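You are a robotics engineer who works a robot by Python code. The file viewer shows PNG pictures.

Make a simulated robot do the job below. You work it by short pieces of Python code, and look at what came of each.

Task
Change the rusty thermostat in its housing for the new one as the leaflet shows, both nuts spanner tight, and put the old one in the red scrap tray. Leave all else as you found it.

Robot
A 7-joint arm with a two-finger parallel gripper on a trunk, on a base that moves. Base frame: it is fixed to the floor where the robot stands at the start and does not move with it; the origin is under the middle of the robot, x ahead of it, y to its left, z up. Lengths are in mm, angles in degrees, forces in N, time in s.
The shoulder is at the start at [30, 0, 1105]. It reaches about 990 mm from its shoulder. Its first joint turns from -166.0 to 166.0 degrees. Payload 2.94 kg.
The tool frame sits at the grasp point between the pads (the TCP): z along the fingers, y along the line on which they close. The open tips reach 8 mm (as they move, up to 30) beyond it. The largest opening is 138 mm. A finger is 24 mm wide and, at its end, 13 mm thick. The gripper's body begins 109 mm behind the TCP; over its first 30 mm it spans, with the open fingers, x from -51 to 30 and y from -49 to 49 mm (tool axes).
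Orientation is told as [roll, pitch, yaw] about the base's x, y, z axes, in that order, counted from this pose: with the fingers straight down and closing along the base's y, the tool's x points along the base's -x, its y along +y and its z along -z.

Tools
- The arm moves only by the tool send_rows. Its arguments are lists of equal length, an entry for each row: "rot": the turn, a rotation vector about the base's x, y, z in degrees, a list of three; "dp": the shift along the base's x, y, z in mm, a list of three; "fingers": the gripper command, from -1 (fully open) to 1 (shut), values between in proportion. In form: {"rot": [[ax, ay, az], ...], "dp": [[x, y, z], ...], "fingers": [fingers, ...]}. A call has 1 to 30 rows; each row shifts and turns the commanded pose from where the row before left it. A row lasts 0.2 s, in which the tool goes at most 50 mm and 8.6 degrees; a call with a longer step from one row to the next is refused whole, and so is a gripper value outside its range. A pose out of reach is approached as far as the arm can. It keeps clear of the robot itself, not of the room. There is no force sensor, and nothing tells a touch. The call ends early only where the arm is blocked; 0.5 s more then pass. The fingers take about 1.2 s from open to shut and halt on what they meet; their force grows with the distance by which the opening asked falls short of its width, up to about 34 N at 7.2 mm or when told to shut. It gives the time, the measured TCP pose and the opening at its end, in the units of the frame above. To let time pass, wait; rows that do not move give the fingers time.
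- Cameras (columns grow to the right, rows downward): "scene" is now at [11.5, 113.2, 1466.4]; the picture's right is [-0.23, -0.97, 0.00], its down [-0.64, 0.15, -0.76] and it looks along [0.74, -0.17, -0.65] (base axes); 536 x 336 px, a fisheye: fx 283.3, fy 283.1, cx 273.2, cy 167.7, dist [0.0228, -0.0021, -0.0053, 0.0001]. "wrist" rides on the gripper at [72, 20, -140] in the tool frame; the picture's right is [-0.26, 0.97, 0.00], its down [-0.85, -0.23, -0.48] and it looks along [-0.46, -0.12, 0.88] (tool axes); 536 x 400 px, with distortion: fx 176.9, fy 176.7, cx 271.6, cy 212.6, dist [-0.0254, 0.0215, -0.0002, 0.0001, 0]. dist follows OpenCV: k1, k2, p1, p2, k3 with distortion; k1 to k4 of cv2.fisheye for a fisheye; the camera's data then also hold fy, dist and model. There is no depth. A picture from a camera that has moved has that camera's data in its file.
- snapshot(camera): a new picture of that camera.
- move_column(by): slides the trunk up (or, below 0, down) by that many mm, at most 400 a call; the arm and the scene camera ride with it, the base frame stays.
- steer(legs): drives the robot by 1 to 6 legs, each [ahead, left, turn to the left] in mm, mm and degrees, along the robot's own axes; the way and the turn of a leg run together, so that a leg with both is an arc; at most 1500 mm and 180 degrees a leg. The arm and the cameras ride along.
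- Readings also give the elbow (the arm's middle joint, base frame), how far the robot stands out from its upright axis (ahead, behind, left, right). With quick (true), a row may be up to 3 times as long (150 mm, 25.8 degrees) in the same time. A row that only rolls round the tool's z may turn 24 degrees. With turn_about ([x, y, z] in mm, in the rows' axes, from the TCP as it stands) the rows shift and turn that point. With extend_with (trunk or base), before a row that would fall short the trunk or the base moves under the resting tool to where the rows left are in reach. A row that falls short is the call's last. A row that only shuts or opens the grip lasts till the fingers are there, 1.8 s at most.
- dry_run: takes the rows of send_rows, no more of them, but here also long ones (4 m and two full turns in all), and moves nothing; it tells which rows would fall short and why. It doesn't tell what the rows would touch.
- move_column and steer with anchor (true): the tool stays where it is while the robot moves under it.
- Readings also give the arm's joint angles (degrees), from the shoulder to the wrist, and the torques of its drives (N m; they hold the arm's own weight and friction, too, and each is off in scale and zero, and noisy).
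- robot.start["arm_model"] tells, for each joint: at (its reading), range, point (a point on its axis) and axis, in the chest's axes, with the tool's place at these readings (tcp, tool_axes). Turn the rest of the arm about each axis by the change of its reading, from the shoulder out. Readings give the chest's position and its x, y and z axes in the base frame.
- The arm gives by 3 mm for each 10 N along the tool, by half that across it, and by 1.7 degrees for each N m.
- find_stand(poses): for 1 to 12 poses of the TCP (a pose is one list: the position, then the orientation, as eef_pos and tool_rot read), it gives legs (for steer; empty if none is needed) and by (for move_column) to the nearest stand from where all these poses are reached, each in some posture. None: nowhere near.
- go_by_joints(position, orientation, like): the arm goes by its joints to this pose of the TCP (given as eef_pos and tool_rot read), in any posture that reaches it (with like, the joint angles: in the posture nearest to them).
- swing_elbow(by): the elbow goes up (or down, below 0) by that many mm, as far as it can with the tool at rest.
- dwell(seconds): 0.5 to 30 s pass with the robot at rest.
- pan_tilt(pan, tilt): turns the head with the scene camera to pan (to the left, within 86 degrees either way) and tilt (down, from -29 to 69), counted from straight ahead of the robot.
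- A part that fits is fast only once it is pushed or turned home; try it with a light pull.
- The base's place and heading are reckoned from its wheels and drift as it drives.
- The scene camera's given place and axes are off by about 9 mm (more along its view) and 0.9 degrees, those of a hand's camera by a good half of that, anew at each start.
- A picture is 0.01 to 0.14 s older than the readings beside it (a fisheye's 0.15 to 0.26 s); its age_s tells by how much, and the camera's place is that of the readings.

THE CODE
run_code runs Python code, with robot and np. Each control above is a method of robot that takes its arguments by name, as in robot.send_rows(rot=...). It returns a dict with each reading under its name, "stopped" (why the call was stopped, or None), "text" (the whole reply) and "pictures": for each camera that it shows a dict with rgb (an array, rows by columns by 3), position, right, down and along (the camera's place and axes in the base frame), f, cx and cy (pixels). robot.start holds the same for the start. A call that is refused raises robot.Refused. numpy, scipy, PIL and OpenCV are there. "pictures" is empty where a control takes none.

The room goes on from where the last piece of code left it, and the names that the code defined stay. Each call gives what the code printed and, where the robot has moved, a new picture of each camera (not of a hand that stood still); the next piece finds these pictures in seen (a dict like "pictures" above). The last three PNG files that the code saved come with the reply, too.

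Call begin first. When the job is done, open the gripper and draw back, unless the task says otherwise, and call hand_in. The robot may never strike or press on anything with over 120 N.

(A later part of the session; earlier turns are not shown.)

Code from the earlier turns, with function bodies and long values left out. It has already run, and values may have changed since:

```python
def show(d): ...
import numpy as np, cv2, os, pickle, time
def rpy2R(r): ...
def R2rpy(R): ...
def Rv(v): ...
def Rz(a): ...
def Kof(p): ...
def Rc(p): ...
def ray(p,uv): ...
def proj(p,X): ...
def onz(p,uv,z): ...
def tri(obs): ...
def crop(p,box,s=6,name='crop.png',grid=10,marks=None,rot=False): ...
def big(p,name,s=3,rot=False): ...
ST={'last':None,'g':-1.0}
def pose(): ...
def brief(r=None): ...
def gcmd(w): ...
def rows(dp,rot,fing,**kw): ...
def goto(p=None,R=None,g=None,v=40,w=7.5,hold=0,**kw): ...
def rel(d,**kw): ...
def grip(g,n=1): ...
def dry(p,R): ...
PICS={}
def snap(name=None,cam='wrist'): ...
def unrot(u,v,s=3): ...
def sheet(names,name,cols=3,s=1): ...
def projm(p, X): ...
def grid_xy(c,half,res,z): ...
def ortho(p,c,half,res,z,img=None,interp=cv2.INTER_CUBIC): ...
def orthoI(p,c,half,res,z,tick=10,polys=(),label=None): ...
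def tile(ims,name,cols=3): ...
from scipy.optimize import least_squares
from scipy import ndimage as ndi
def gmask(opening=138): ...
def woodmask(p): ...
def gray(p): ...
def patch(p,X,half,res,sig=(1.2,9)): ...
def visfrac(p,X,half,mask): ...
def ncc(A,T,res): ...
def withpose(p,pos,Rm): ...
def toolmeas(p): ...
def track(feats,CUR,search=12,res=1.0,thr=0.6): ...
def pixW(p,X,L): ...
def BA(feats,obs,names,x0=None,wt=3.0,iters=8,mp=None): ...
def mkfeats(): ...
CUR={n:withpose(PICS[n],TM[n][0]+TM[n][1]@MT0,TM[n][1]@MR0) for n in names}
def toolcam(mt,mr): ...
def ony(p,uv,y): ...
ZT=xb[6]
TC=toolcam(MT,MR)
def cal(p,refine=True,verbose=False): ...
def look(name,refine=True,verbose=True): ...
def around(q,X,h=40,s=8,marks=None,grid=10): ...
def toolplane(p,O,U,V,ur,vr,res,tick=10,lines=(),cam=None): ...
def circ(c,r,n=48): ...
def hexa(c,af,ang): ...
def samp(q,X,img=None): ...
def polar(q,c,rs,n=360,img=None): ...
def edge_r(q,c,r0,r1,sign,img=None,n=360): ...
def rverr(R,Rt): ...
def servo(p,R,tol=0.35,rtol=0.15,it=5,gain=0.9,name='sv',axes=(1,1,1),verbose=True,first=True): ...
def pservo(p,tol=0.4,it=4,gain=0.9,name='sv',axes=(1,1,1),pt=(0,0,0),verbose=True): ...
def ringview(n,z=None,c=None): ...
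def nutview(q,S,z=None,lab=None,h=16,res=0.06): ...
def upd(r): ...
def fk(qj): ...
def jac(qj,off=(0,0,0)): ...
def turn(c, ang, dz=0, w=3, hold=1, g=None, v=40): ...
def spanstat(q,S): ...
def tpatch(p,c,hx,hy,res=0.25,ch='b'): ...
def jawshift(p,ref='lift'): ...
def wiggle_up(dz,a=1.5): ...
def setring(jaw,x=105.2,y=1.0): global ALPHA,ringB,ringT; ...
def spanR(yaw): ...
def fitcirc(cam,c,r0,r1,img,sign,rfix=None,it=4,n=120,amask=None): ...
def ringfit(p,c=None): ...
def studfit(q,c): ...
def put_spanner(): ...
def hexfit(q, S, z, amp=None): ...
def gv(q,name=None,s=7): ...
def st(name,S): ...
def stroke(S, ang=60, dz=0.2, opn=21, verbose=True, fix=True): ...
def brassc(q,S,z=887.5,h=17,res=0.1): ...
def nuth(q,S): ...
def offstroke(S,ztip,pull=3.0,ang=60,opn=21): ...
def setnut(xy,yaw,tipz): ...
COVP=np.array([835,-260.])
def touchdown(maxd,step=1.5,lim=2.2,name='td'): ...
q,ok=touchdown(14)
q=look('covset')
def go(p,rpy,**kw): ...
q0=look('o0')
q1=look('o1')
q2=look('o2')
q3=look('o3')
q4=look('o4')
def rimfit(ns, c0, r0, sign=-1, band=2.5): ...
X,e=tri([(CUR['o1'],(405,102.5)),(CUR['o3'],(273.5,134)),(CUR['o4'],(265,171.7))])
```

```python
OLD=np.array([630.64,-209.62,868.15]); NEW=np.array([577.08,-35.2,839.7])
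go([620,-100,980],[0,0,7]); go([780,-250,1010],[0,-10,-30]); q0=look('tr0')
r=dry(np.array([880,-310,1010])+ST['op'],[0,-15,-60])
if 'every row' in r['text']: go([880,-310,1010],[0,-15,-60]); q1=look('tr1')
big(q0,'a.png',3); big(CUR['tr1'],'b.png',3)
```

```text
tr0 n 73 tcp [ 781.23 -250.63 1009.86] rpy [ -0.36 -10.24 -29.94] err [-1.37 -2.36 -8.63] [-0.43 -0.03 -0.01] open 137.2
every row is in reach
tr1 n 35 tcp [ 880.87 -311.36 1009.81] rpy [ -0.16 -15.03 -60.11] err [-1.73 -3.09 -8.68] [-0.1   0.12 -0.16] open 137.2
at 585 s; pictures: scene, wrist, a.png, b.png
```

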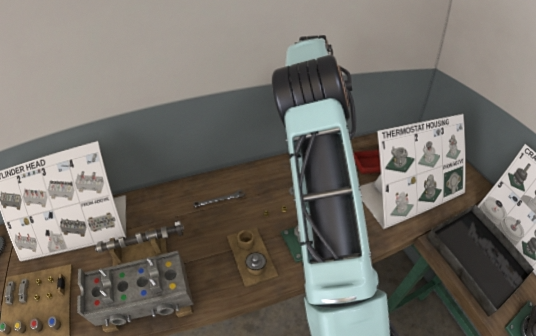

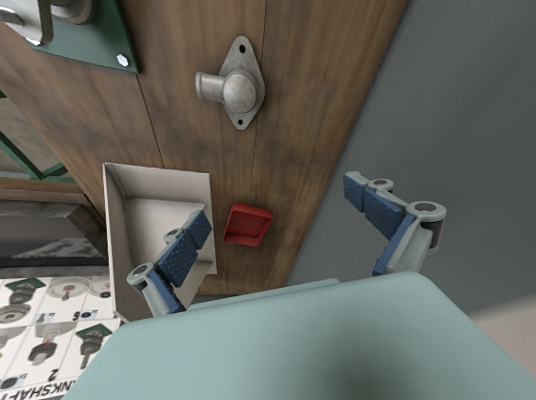

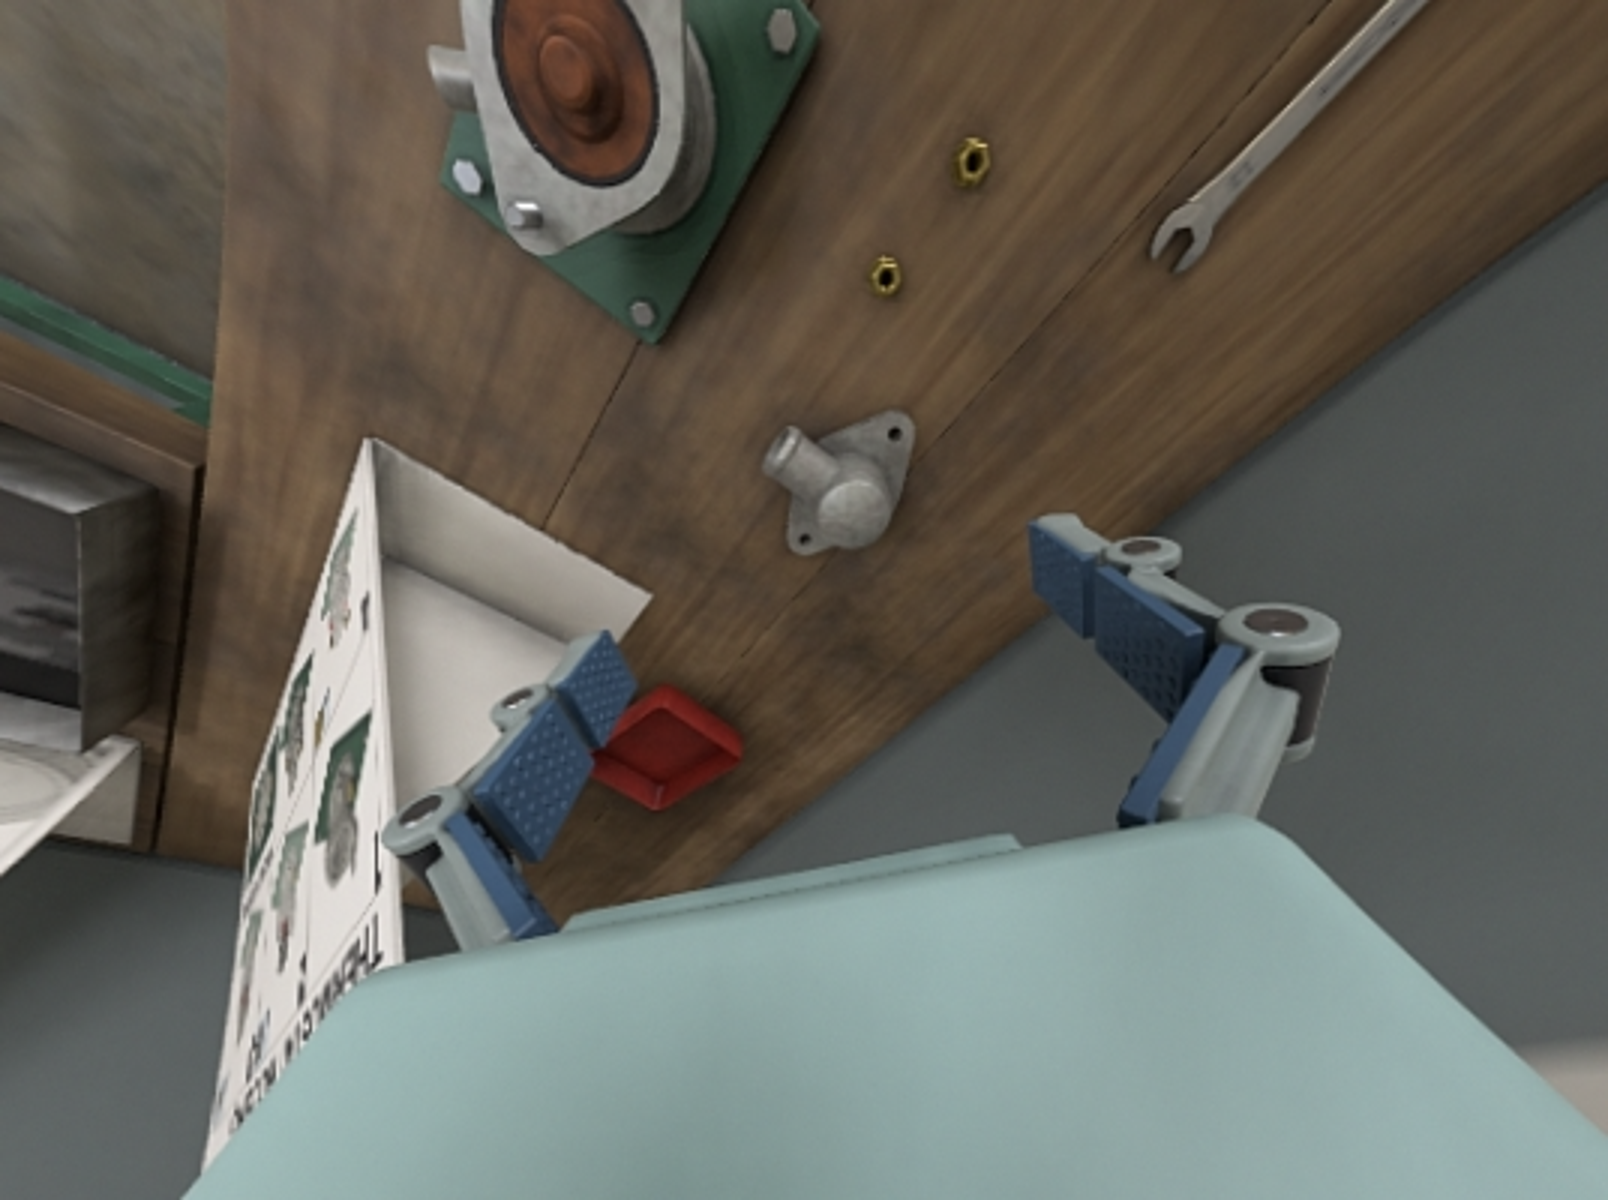

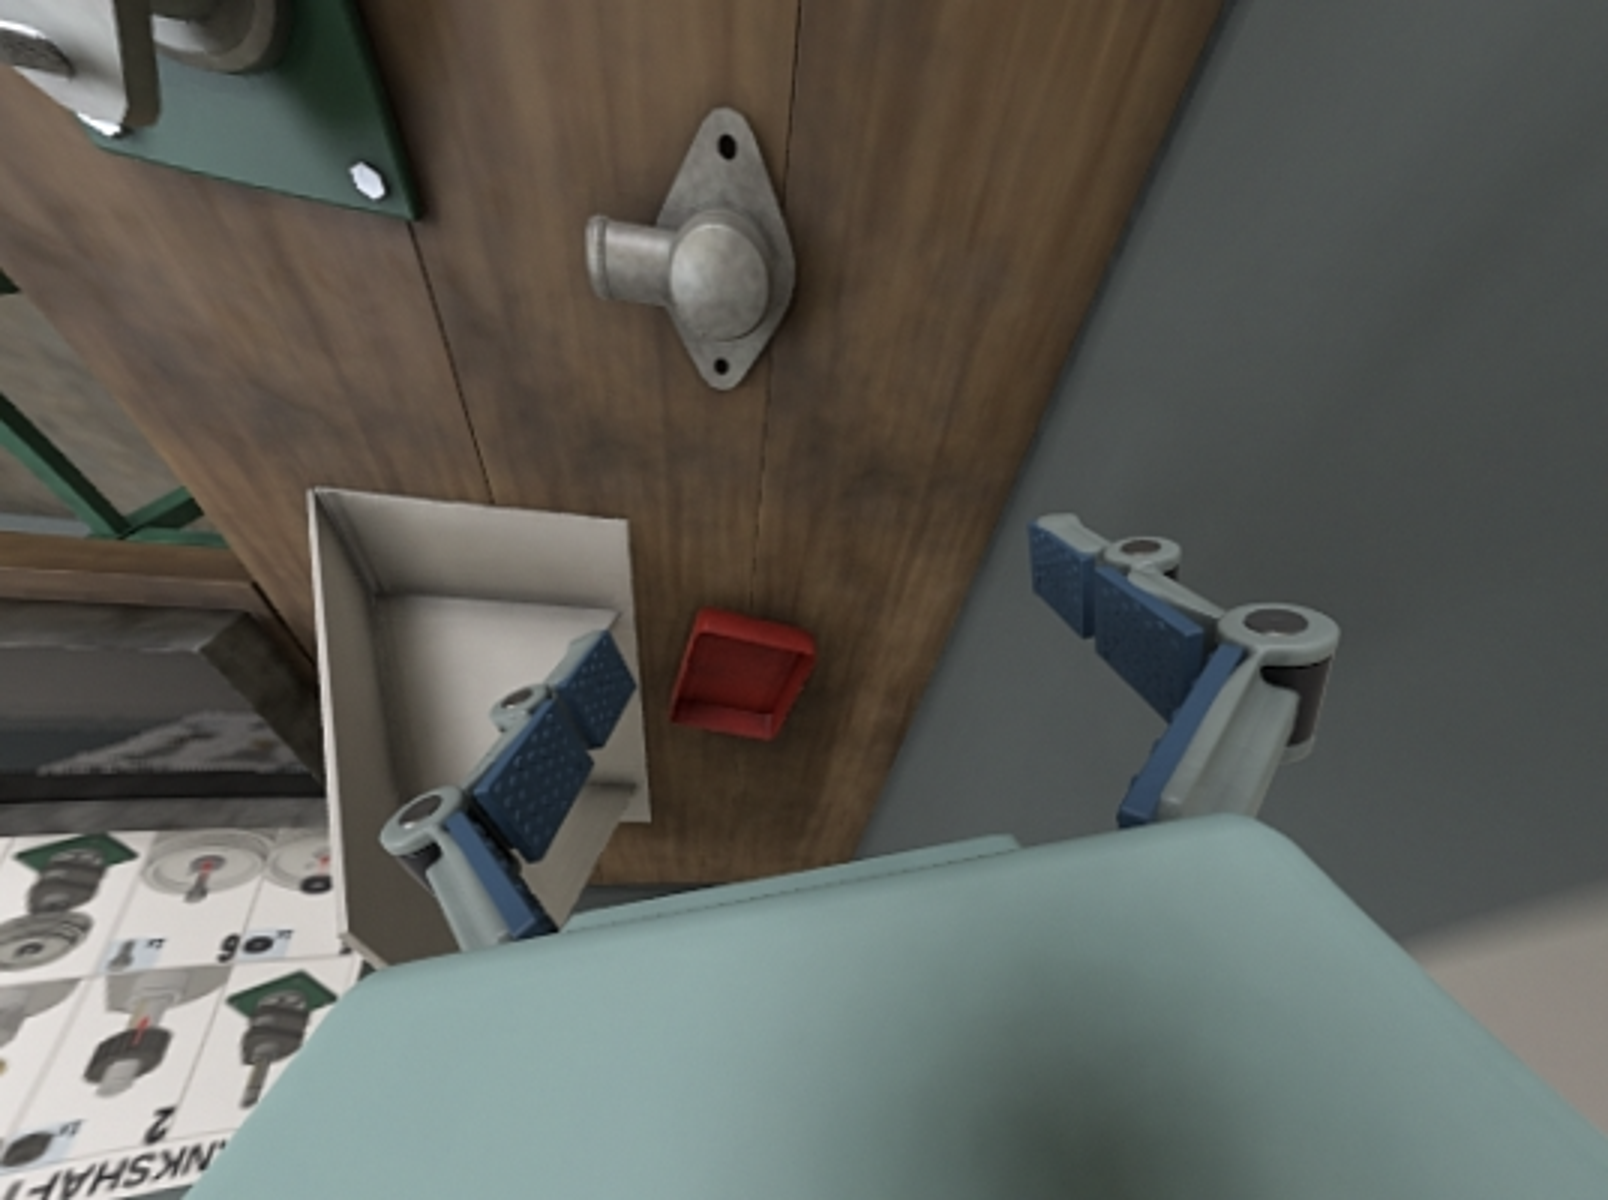

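```python
T0,T1=CUR['tr0'],CUR['tr1']
d3=lambda u,v:(u/3-1/3,v/3-1/3)
print('tray near-left',tri([(T0,d3(665,705)),(T1,d3(697,632))]))
print('tray far-left',tri([(T0,d3(741,755)),(T1,d3(815,657))]))
print('tray far-right',tri([(T0,d3(657,808)),(T1,d3(771,740))]))
print('leaf BL',tri([(T0,d3(367,438)),(T1,d3(310,490))]))
print('leaf foot',tri([(T0,d3(652,596)),(T1,d3(628,520))]))
print('leaf top',tri([(CUR['h0'],unrot(1440,0)),(T1,d3(345,945))]))
print(onz(T1,[d3(697,632),d3(815,657),d3(771,740),d3(671,721)],ZT+28).round())
print('wall',onz(T1,[d3(1230,0),d3(1000,520),d3(860,860)],ZT).round())
print('holes',tri([(T0,d3(895,433)),(T1,d3(727,146))]),tri([(T0,d3(805,540)),(T1,d3(721,366))]))
tile([orthoI(q,(850,-480),(130,150),0.4,ZT+25,tick=20) for q in (T0,T1)],'a.png',2)
```

```text
tray near-left (array([ 849.3599676 , -478.71518085,  838.61980403]), [[-0.5, 0.7], [0.2, -0.8]])
tray far-left (array([ 947.84777107, -503.01803128,  821.48414759]), [[-0.4, 0.7], [0.2, -0.8]])
tray far-right (array([ 934.22397851, -615.48279031,  827.19377407]), [[-0.2, 0.4], [0.1, -0.5]])
leaf BL (array([ 600.02798986, -440.81224506,  803.09169262]), [[-0.1, 0.1], [0.0, -0.1]])
leaf foot (array([ 791.03564766, -422.01655325,  799.46379075]), [[0.1, -0.1], [-0.0, 0.2]])
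leaf top (array([ 751.07128101, -429.00766953, 1064.06219696]), [[-4.1, 4.2], [1.1, -2.5]])
[[ 850. -492.  827.]
 [ 946. -501.  827.]
 [ 934. -618.  827.]
 [ 840. -605.  827.]]
wall [[1024. -119.  799.]
 [1053. -362.  799.]
 [1131. -919.  799.]]
holes (array([ 827.91153239, -212.93642325,  806.46784155]), [[-0.1, 0.1], [0.0, -0.2]]) (array([ 838.77427303, -304.20375389,  808.64627377]), [[0.0, -0.0], [-0.0, 0.1]])
at 585 s; pictures: a.png
```

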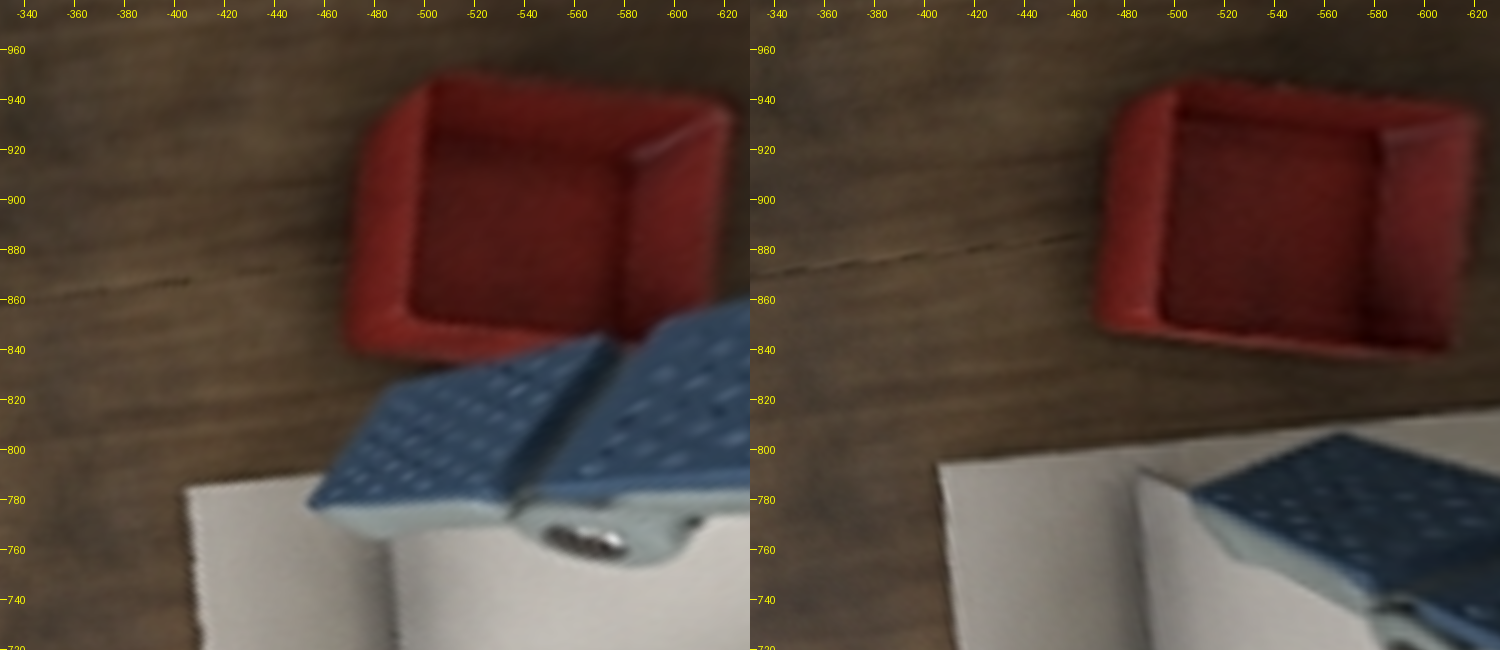

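```python
go([800,-230,1010],[0,0,-20]); 
tile([orthoI(CUR[n],(662,-25),35,0.16,837,tick=10,label=n) for n in ['o3','c0','c13','c11']],'a.png',4)
KP=np.array([0,0.8,29.7])
go([640,-210,960],[0,0,7],g=gcmd(27))
q=pservo([OLD[0],OLD[1],900],pt=KP,tol=0.7)
rel([0,0,-14],v=7,hold=1); q=pservo([OLD[0],OLD[1],886],pt=KP,tol=0.5,it=3)
gv(q,'b.png')
```

```text
pservo 0 n 60 [-11.46  -0.94 -32.8 ] [-0.07 -0.36  6.95]
  pservo 1 n 49 [ 0.55  1.63 -2.87] [ 0.01 -0.19  6.8 ]
  pservo 2 n 52 [-1.03  0.13  0.08] [-0.03 -0.19  6.82]
  pservo 3 n 52 [-0.19 -0.07  0.11] [-0.02 -0.2   6.8 ]
  pservo 0 n 48 [ 0.13 -0.02  1.13] [-0.04 -0.18  6.78]
  pservo 1 n 50 [ 0.25 -0.1   0.04] [-0.04 -0.2   6.79]
at 591 s; pictures: scene, wrist, a.png, b.png
```

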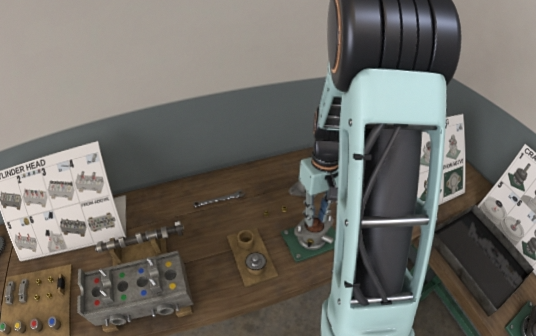

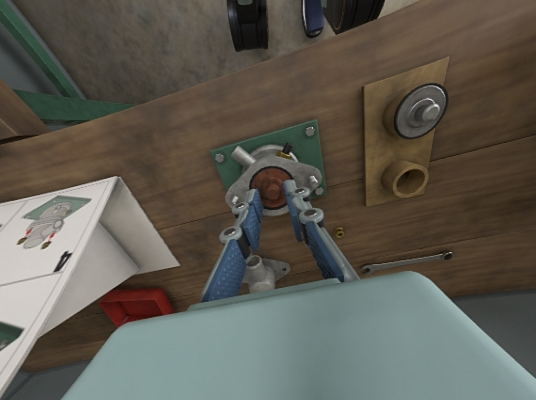

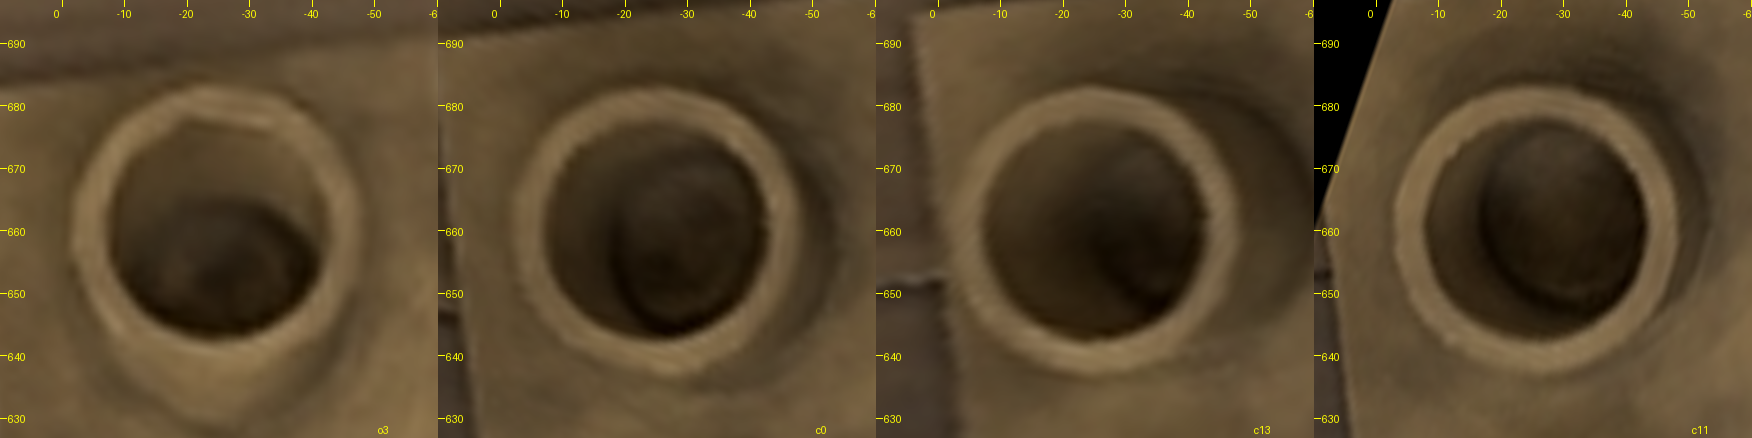

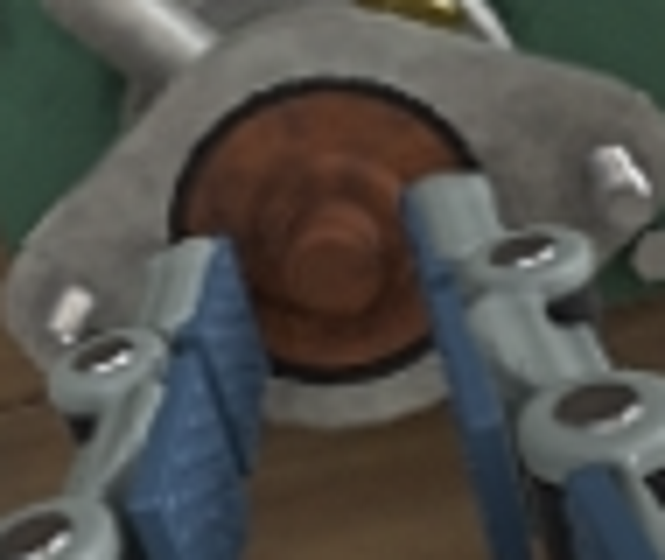

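```python
CUP=np.array([660.3,-25.2,837.])
rel([0,0,-12.3],v=5,hold=1); q=look('og0'); grip(1); qg=look('og1'); brief()
OLDT=qg['R'].T@(OLD-qg['t']); print(OLDT)
ims=[gv(q,s=5),gv(qg,s=5)]
for k,dz in enumerate([5,15,35]):
    rel([0,0,dz],v=3 if k<2 else 8,hold=1); q=look('og%d'%(2+k)); print(ST['last']['joint torques']); ims.append(gv(q,s=5))
    if abs(q['t'][2]-(ST['cp']-ST['op'])[2])>3.5: break
s=snap('s4','scene'); ims.append(crop(s,(290,195,340,245),8,None,grid=0))
tile(ims,'a.png',3)
```

```text
og0 n 46 tcp [ 630.41 -210.6   902.9 ] rpy [-0.02 -0.18  6.8 ] err [-1.56 -3.06 -8.28] [-0.   -0.19 -0.2 ] open 26.5
og1 n 47 tcp [ 631.44 -210.78  902.95] rpy [-0.02 -0.15  6.79] err [-0.53 -3.24 -8.23] [-0.   -0.15 -0.21] open 16.0
t 593.0 pos [631.8, -209.8, 903.0] rot [-0.1, -0.2, 6.8] open 16.0 q [9.4, 23.2, -8.9, 117.5, 5.5, 39.6, -28.6] tq [0.21, -13.67, -1.16, -6.84, 0.04, -0.36, 0.02] chest 1103.9  
[ 0.7497555   1.26348644 34.79431468]
og2 n 50 tcp [ 631.39 -210.67  908.09] rpy [-0.04 -0.17  6.79] err [-0.58 -3.13 -8.09] [-0.01 -0.17 -0.21] open 16.0
[-0.06, -13.25, -1.47, -6.94, 0.05, -0.21, -0.02]
og3 n 52 tcp [ 631.47 -210.25  923.41] rpy [-0.01 -0.22  6.78] err [-0.5  -2.71 -7.77] [ 0.02 -0.22 -0.22] open 16.0
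[0.09, -13.77, -1.43, -7.32, -0.11, -0.24, 0.06]
og4 n 57 tcp [ 630.77 -210.13  958.19] rpy [-0.05 -0.19  6.79] err [-1.21 -2.59 -7.99] [-0.03 -0.19 -0.21] open 16.0
[0.14, -13.12, -0.54, -7.63, 0.15, -0.15, -0.09]
at 597 s; pictures: scene, wrist, a.png
```

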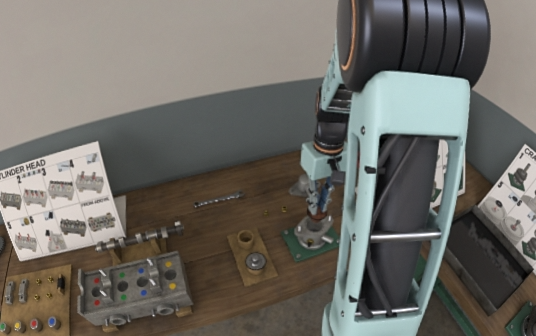

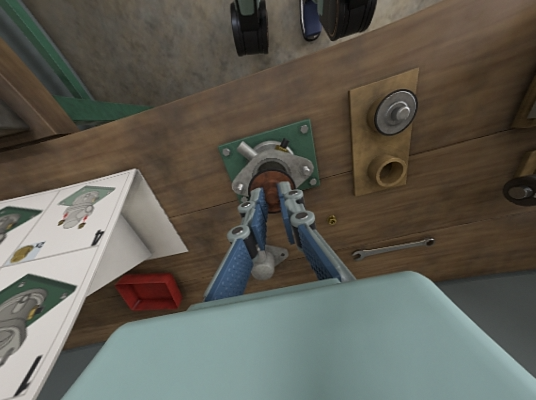

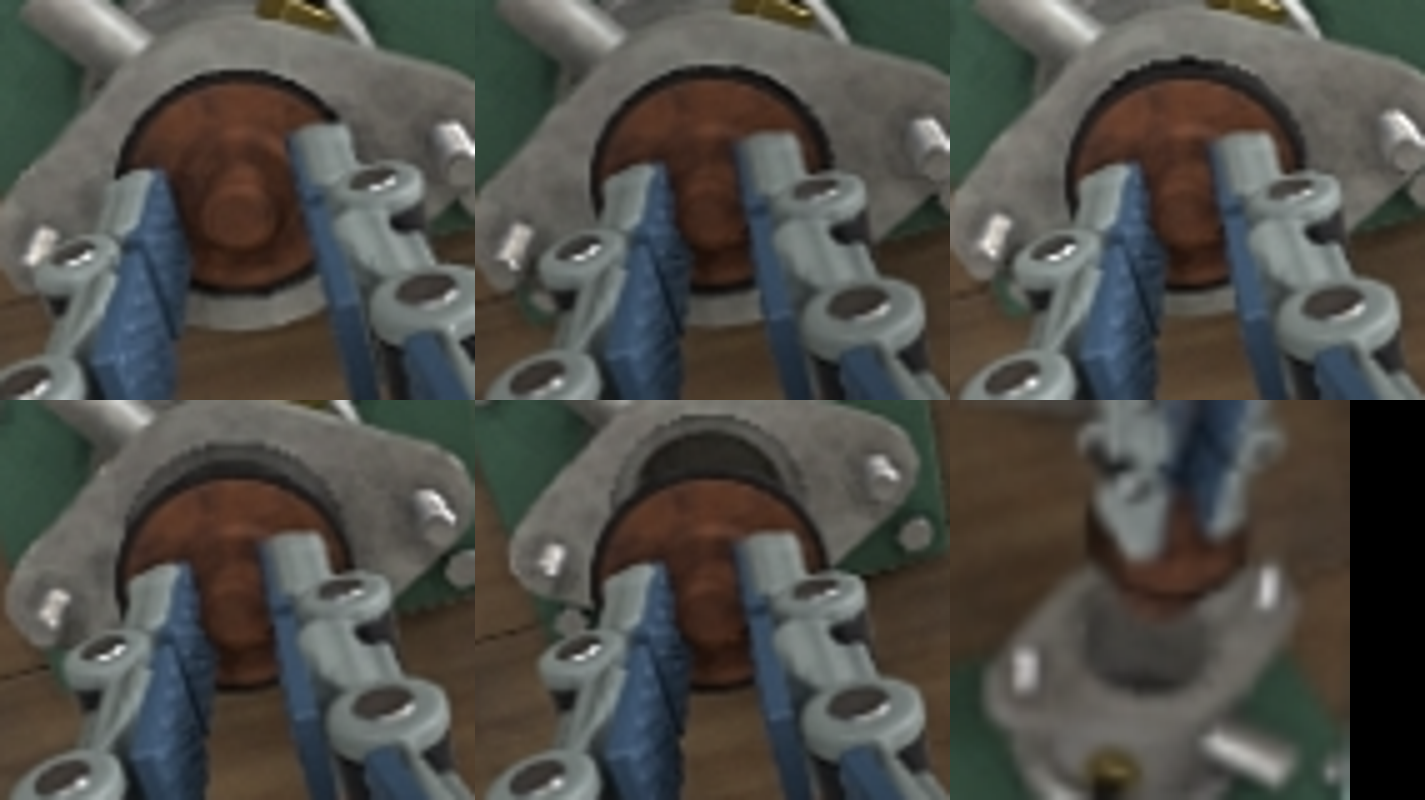

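```python
rel([0,0,15],v=15); R=rpy2R([0,0,7])
go(np.array([CUP[0],CUP[1],938])-R@OLDT,R); go(np.array([CUP[0],CUP[1],885])-R@OLDT,R,v=15)
q=pservo([CUP[0],CUP[1],880],pt=OLDT,tol=0.7)
rel([0,0,-20],v=4,hold=1); q1=look('oc1'); print(q1['t']+q1['R']@OLDT)
rel([0,0,-16],v=4,hold=1); q,ok=touchdown(9); print(ok,q['t']+q['R']@OLDT)
tile([gv(q1,s=5),gv(q,s=5)],'a.png',2)
```

```text
pservo 0 n 48 [-1.22 -0.25 -6.16] [ 0.03 -0.17  6.81]
  pservo 1 n 45 [ 0.24  0.56 -0.31] [ 0.03 -0.16  6.81]
oc1 n 38 tcp [661.65 -26.4  893.81] rpy [ 0.   -0.21  6.82] err [-0.05 -2.57 -8.26] [ 0.03 -0.21 -0.18] open 16.0
[660.87865762 -25.21754493 859.0088974 ]
  z 876.59 lag -0.08 [661.97 -26.58] [0.25, -14.69, -1.29, -5.94, 0.0, -0.31, 0.01]
  z 875.67 lag 0.50 [661.79 -27.1 ] [-0.01, -15.47, -0.54, -6.34, 0.1, -0.22, -0.05]
  z 874.51 lag 0.84 [661.77 -27.01] [-0.05, -15.07, -1.19, -5.98, 0.05, -0.29, 0.0]
  z 874.46 lag 2.29 [661.76 -26.99] [-0.11, -14.35, -1.23, -5.75, 0.05, -0.35, -0.01]
True [660.97152161 -25.81001832 839.66240882]
at 606 s; pictures: scene, wrist, a.png
```

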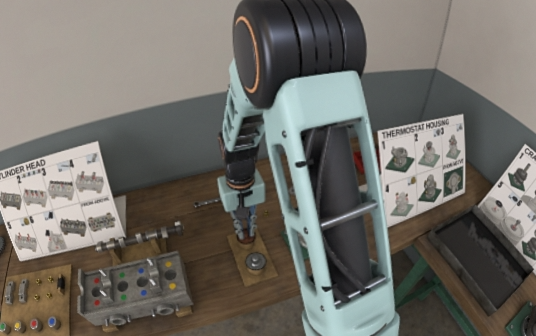

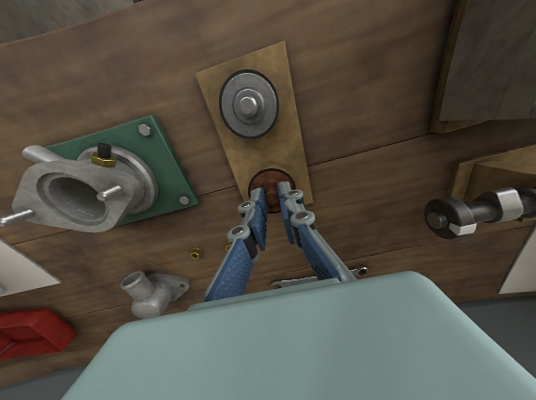

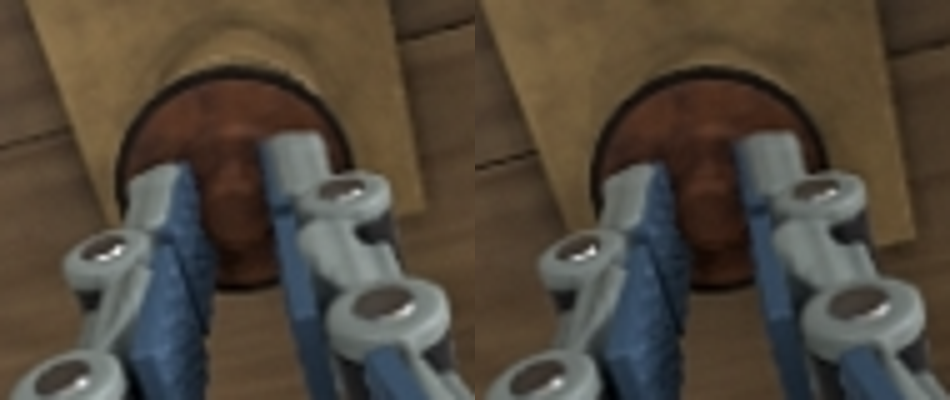

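```python
rel([0,0,1.5],hold=1); grip(gcmd(27)); rel([0,0,20],v=7); rel([0,0,55])
go([702,-219,935],[0,0,7]); qs=look('seat')
go([600,-60,945],[0,0,7]); go(NEW+[0,0,35]-R@KP,R,v=20)
q=pservo(NEW+[0,0,32],pt=KP,tol=0.8)
rel([0,0,-14],v=7,hold=1); q=pservo(NEW+[0,0,18],pt=KP,tol=0.5,it=3)
tile([orthoI(qs,OLD,60,0.18,868.7,polys=[[OLD]]),gv(q)],'a.png',2)
```

```text
seat n 60 tcp [ 703.1  -218.66  934.79] rpy [ 0.13 -0.12  6.81] err [ 0.26 -2.79 -7.17] [ 0.15 -0.11 -0.19] open 27.1
  pservo 0 n 36 [-0.15 -0.74 -1.71] [-0.06 -0.12  6.82]
  pservo 1 n 35 [-0.37 -0.84 -1.06] [-0.02 -0.12  6.81]
  pservo 2 n 35 [-0.01  0.79  0.17] [ 0.02 -0.14  6.83]
  pservo 0 n 30 [-0.16  0.18 -0.61] [-0.   -0.08  6.81]
  pservo 1 n 28 [-0.05 -0.21  0.53] [-0.02 -0.1   6.82]
  pservo 2 n 27 [ 0.04 -0.05  0.42] [-0.   -0.12  6.82]
at 616 s; pictures: scene, wrist, a.png
```

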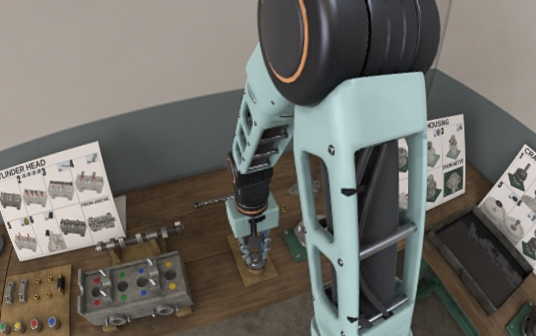

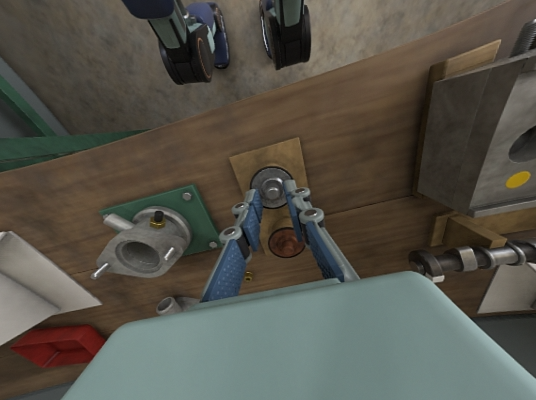

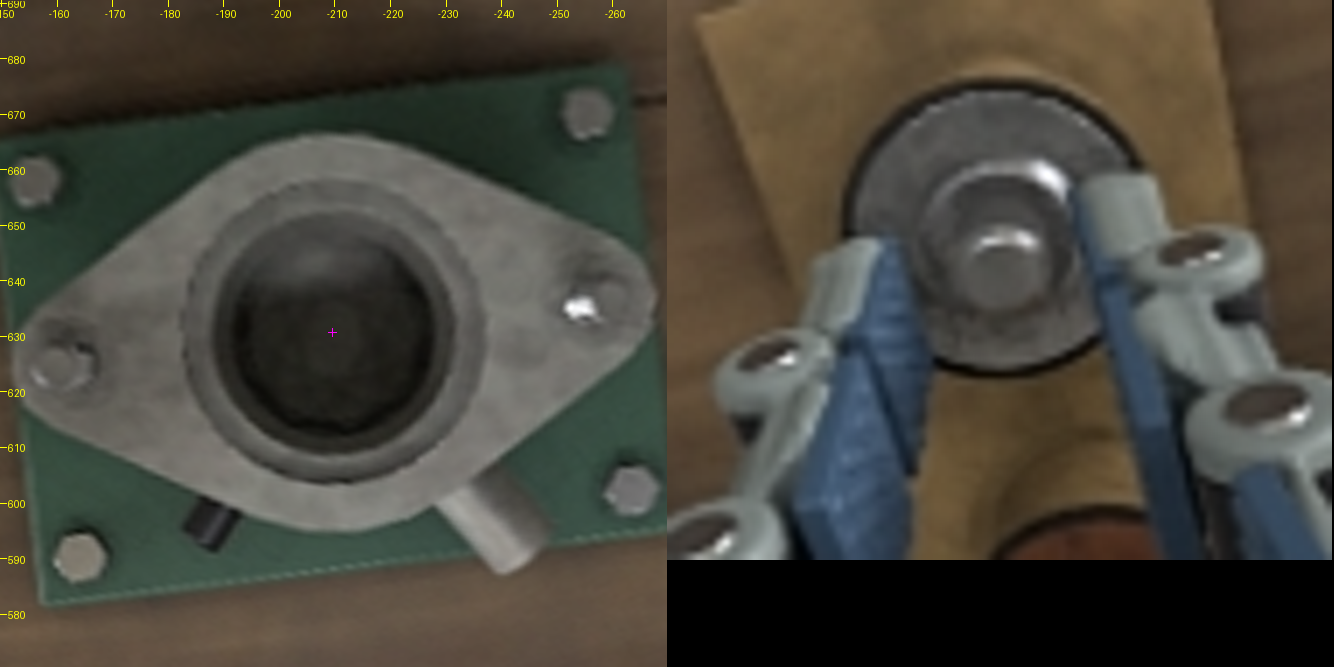

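```python
rel([0,0,-12.3],v=5,hold=1); q=look('ng0'); grip(1); qg=look('ng1'); brief()
NEWT=qg['R'].T@(NEW-qg['t']); print(NEWT)
for k,dz in enumerate([5,15,35]):
    rel([0,0,dz],v=3 if k<2 else 8,hold=1); q=look('ng%d'%(2+k))
def rimtool(p,c,ch=0):
    cam=dict(TC); cam['rgb']=p['rgb']; g=np.ascontiguousarray(np.log(p['rgb'][...,ch].astype(np.float32)+10))
    am=lambda a:((a<62)|(a>292)|((a>163)&(a<205)))*1.0
    return fitcirc(cam,c,22,27,g,-1,rfix=24.5,n=180,amask=am)
for n in ['og1','og4','oc1']: print(n,rimtool(PICS[n],OLDT))
for n in ['ng1','ng2','ng3','ng4']: print(n,rimtool(PICS[n],NEWT))
tile([toolplane(PICS[n],[0,0,T[2]],[0,1,0],[-1,0,0],(-35,35),(-35,35),0.14,lines=[circ((T[1],-T[0]),24.5)]) for n,T in [('og1',OLDT),('ng1',NEWT),('ng4',NEWT)]],'a.png',3)
```

```text
ng0 n 25 tcp [576.5  -36.91 875.14] rpy [ 0.01 -0.12  6.82] err [-0.86 -2.59 -7.37] [ 0.02 -0.11 -0.18] open 27.1
ng1 n 26 tcp [576.64 -36.98 875.11] rpy [ 0.04 -0.15  6.82] err [-0.72 -2.66 -7.39] [ 0.06 -0.15 -0.18] open 15.9
t 618.3 pos [576.7, -37.3, 875.6] rot [-0.1, -0.2, 6.8] open 15.9 q [-8.8, 18.9, -0.5, 131.6, 0.3, 29.4, 1.3] tq [0.69, -11.63, -1.29, -5.46, 0.08, -0.27, -0.01] chest 1103.9  
[-0.55812979  1.68619068 35.41358741]
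ng2 n 28 tcp [576.94 -36.47 879.89] rpy [ 0.   -0.12  6.83] err [-0.41 -2.15 -7.61] [ 0.02 -0.12 -0.17] open 15.9
ng3 n 35 tcp [577.06 -36.61 894.91] rpy [-0.   -0.09  6.81] err [-0.3  -2.3  -7.59] [ 0.01 -0.09 -0.19] open 15.9
ng4 n 43 tcp [577.39 -36.6  930.02] rpy [-0.05 -0.15  6.81] err [ 0.03 -2.28 -7.49] [-0.03 -0.16 -0.19] open 15.9
og1 (array([ 0.67442799,  0.50904805, 34.79431468]), 24.5, np.float64(0.0))
og4 (array([ 0.55364082,  0.42854961, 34.79431468]), 24.5, np.float64(0.0))
oc1 (array([ 0.57500021,  0.49837115, 34.79431468]), 24.5, np.float64(0.0))
ng1 (array([-0.66880668,  0.41398057, 35.41358741]), 24.5, np.float64(0.0))
ng2 (array([-0.67352831,  0.41787883, 35.41358741]), 24.5, np.float64(0.0))
ng3 (array([-0.65900036,  0.4098357 , 35.41358741]), 24.5, np.float64(0.0))
ng4 (array([-0.69237041,  0.38447895, 35.41358741]), 24.5, np.float64(0.0))
at 622 s; pictures: scene, wrist, a.png
```

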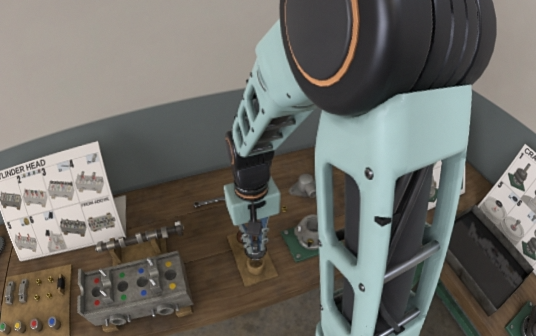

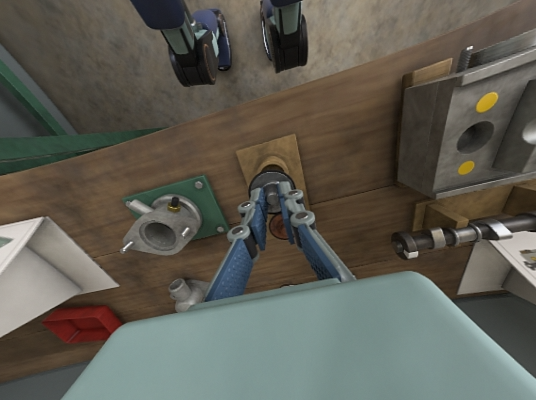

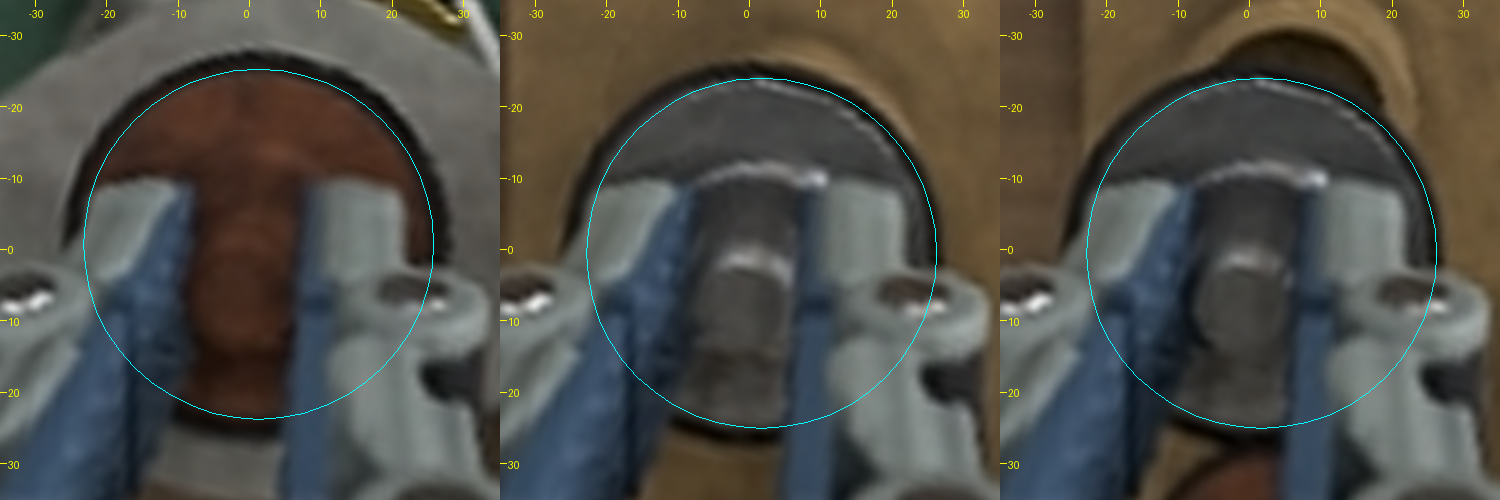

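```python
NEWT=np.array([-0.68,0.40,35.41])
q=CUR['og0']; c=rimtool(PICS['og0'],q['R'].T@(OLD-q['t']))[0]; SEAT=q['t']+q['R']@c; print(SEAT)
rel([0,0,45],v=20); go(SEAT+[0,0,68]-R@NEWT,R,v=25); go(SEAT+[0,0,45]-R@NEWT,R,v=15)
q=pservo(SEAT+[0,0,42],pt=NEWT,tol=0.8)
rel([0,0,-36],v=5,hold=1)
q=pservo(SEAT+[0,0,6],pt=NEWT,tol=0.3,it=5,gain=0.7,axes=(1,1,0)); print(q['t']+q['R']@NEWT-SEAT,rimtool(q,NEWT))
gv(q,'a.png')
```

```text
[ 630.61060371 -209.94971812  868.14991284]
  pservo 0 n 56 [-0.55 -0.06 -3.89] [-0.43 -0.32  6.78]
  pservo 1 n 51 [ 0.44 -0.16  0.17] [-0.42 -0.31  6.78]
  pservo 0 n 48 [0.92 0.26 0.  ] [-0.44 -0.34  6.78]
  pservo 1 n 49 [0.26 0.37 0.  ] [-0.44 -0.31  6.77]
  pservo 2 n 49 [0.28 0.38 0.  ] [-0.45 -0.31  6.78]
  pservo 3 n 49 [0.27 0.4  0.  ] [-0.45 -0.29  6.77]
  pservo 4 n 48 [ 0.09 -0.64 -0.  ] [-0.47 -0.29  6.77]
  pservo 5 n 50 [-0.61 -0.45  0.  ] [-0.45 -0.28  6.77]
[0.61170354 0.44986227 5.9215252 ] (array([-0.69619855,  0.37419017, 35.41      ]), 24.5, np.float64(0.0))
at 632 s; pictures: scene, wrist, a.png
```

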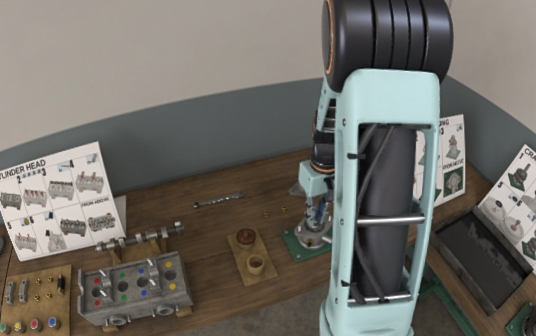

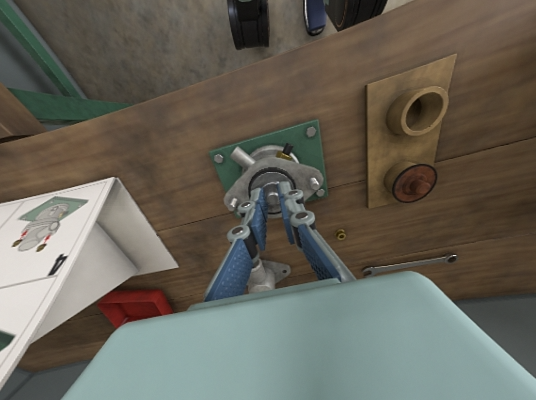

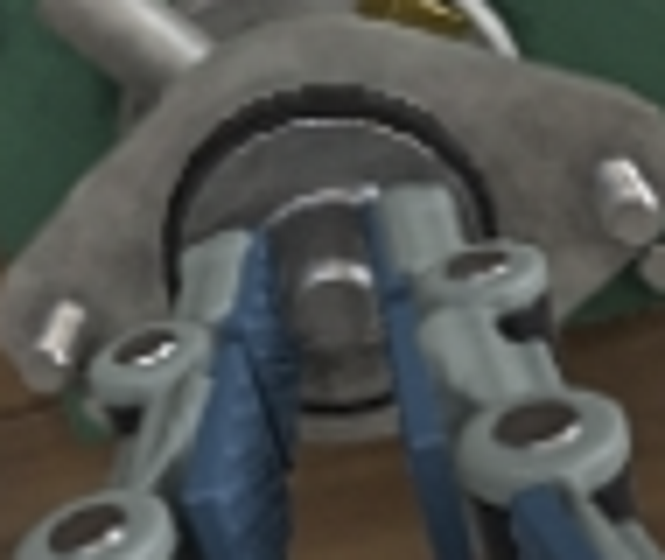

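```python
rel([-0.45,-0.4,-1.5],hold=1); q=look('x',verbose=False); print(q['t']+q['R']@NEWT-SEAT)
q,ok=touchdown(9,step=1.2,lim=2.3); print(ok,q['t']+q['R']@NEWT-SEAT,rimtool(q,NEWT))
gv(q,'a.png')
```

```text
[-0.31772187  0.48414903  3.98105952]
  z 907.36 lag 1.07 [ 629.52 -209.64] [-0.05, -13.28, -1.76, -6.36, 0.09, -0.39, -0.07]
  z 905.35 lag 0.26 [ 629.61 -209.78] [0.12, -13.52, -1.13, -6.28, 0.15, -0.33, -0.01]
  z 905.05 lag 1.16 [ 629.63 -209.74] [0.18, -13.09, -1.19, -6.46, 0.1, -0.3, 0.01]
  z 903.79 lag 1.10 [ 629.55 -209.8 ] [0.54, -12.75, -0.87, -6.63, 0.11, -0.42, -0.08]
  z 903.65 lag 2.16 [ 629.46 -210.23] [-0.14, -10.66, -1.06, -5.69, -0.03, -0.43, 0.06]
  z 903.51 lag 3.22 [ 629.5  -210.35] [0.72, -12.16, -2.22, -5.42, -0.24, -0.57, -0.05]
True [-0.25383571 -0.01575945 -0.05064936] (array([-0.69376877,  0.32363928, 35.41      ]), 24.5, np.float64(0.0))
at 635 s; pictures: scene, wrist, a.png
```

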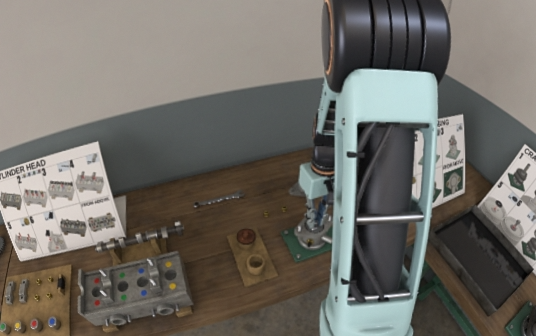

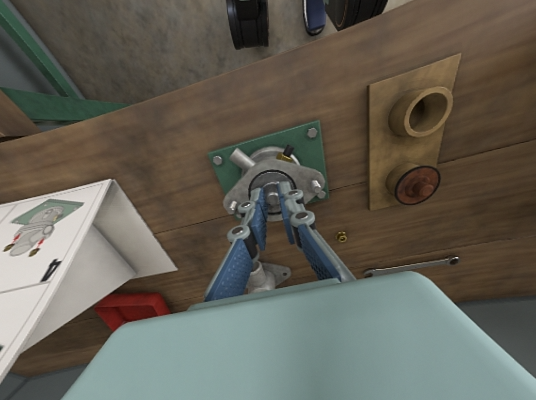

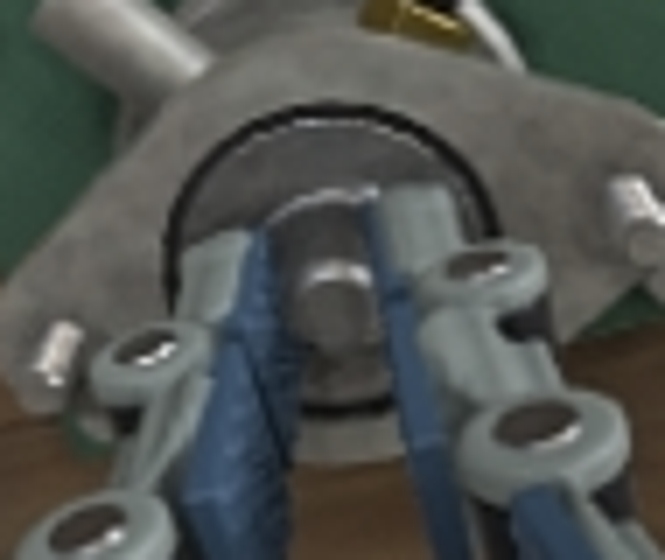

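```python
rel([0,0,-2],hold=2); q=look('x',verbose=False); print(q['t']+q['R']@NEWT-SEAT,ST['last']['joint torques'])
rel([0,0,4],hold=1); grip(gcmd(28)); rel([0,0,20],v=7); rel([0,0,25],g=-1)
go([700,-218,945],[0,0,7]); q0=look('p0')
go([640,-210,945],[0,0,7]); q1=look('p1')
go([600,-210,935],[0,-20,7]); q2=look('p2')
print('new rim in seat',rimfit(['p0','p1','p2'],[630.6,-209.6,868.5],24.5))
tile([around(q,[630.6,-209.6,875],45,6) for q in (q0,q1,q2)],'a.png',3)
```

```text
[-0.24000002 -0.0364108  -0.09281146] [0.66, -9.7, -2.48, -4.91, -0.34, -0.77, -0.07]
p0 n 69 tcp [ 700.14 -217.37  945.69] rpy [-0.28 -0.08  6.77] err [-0.52 -0.79 -6.71] [-0.27 -0.12 -0.23] open 137.2
p1 n 55 tcp [ 639.89 -207.98  945.89] rpy [-0.35 -0.36  6.82] err [-0.76  0.61 -6.51] [-0.3  -0.4  -0.18] open 137.2
p2 n 55 tcp [ 599.31 -209.54  934.7 ] rpy [ -0.2  -20.05   6.69] err [-1.34 -0.95 -7.71] [-0.18 -0.07 -0.38] open 137.2
new rim in seat (array([ 630.05, -209.73,  868.65]), np.float64(24.54), np.float64(0.17))
at 643 s; pictures: scene, wrist, a.png
```

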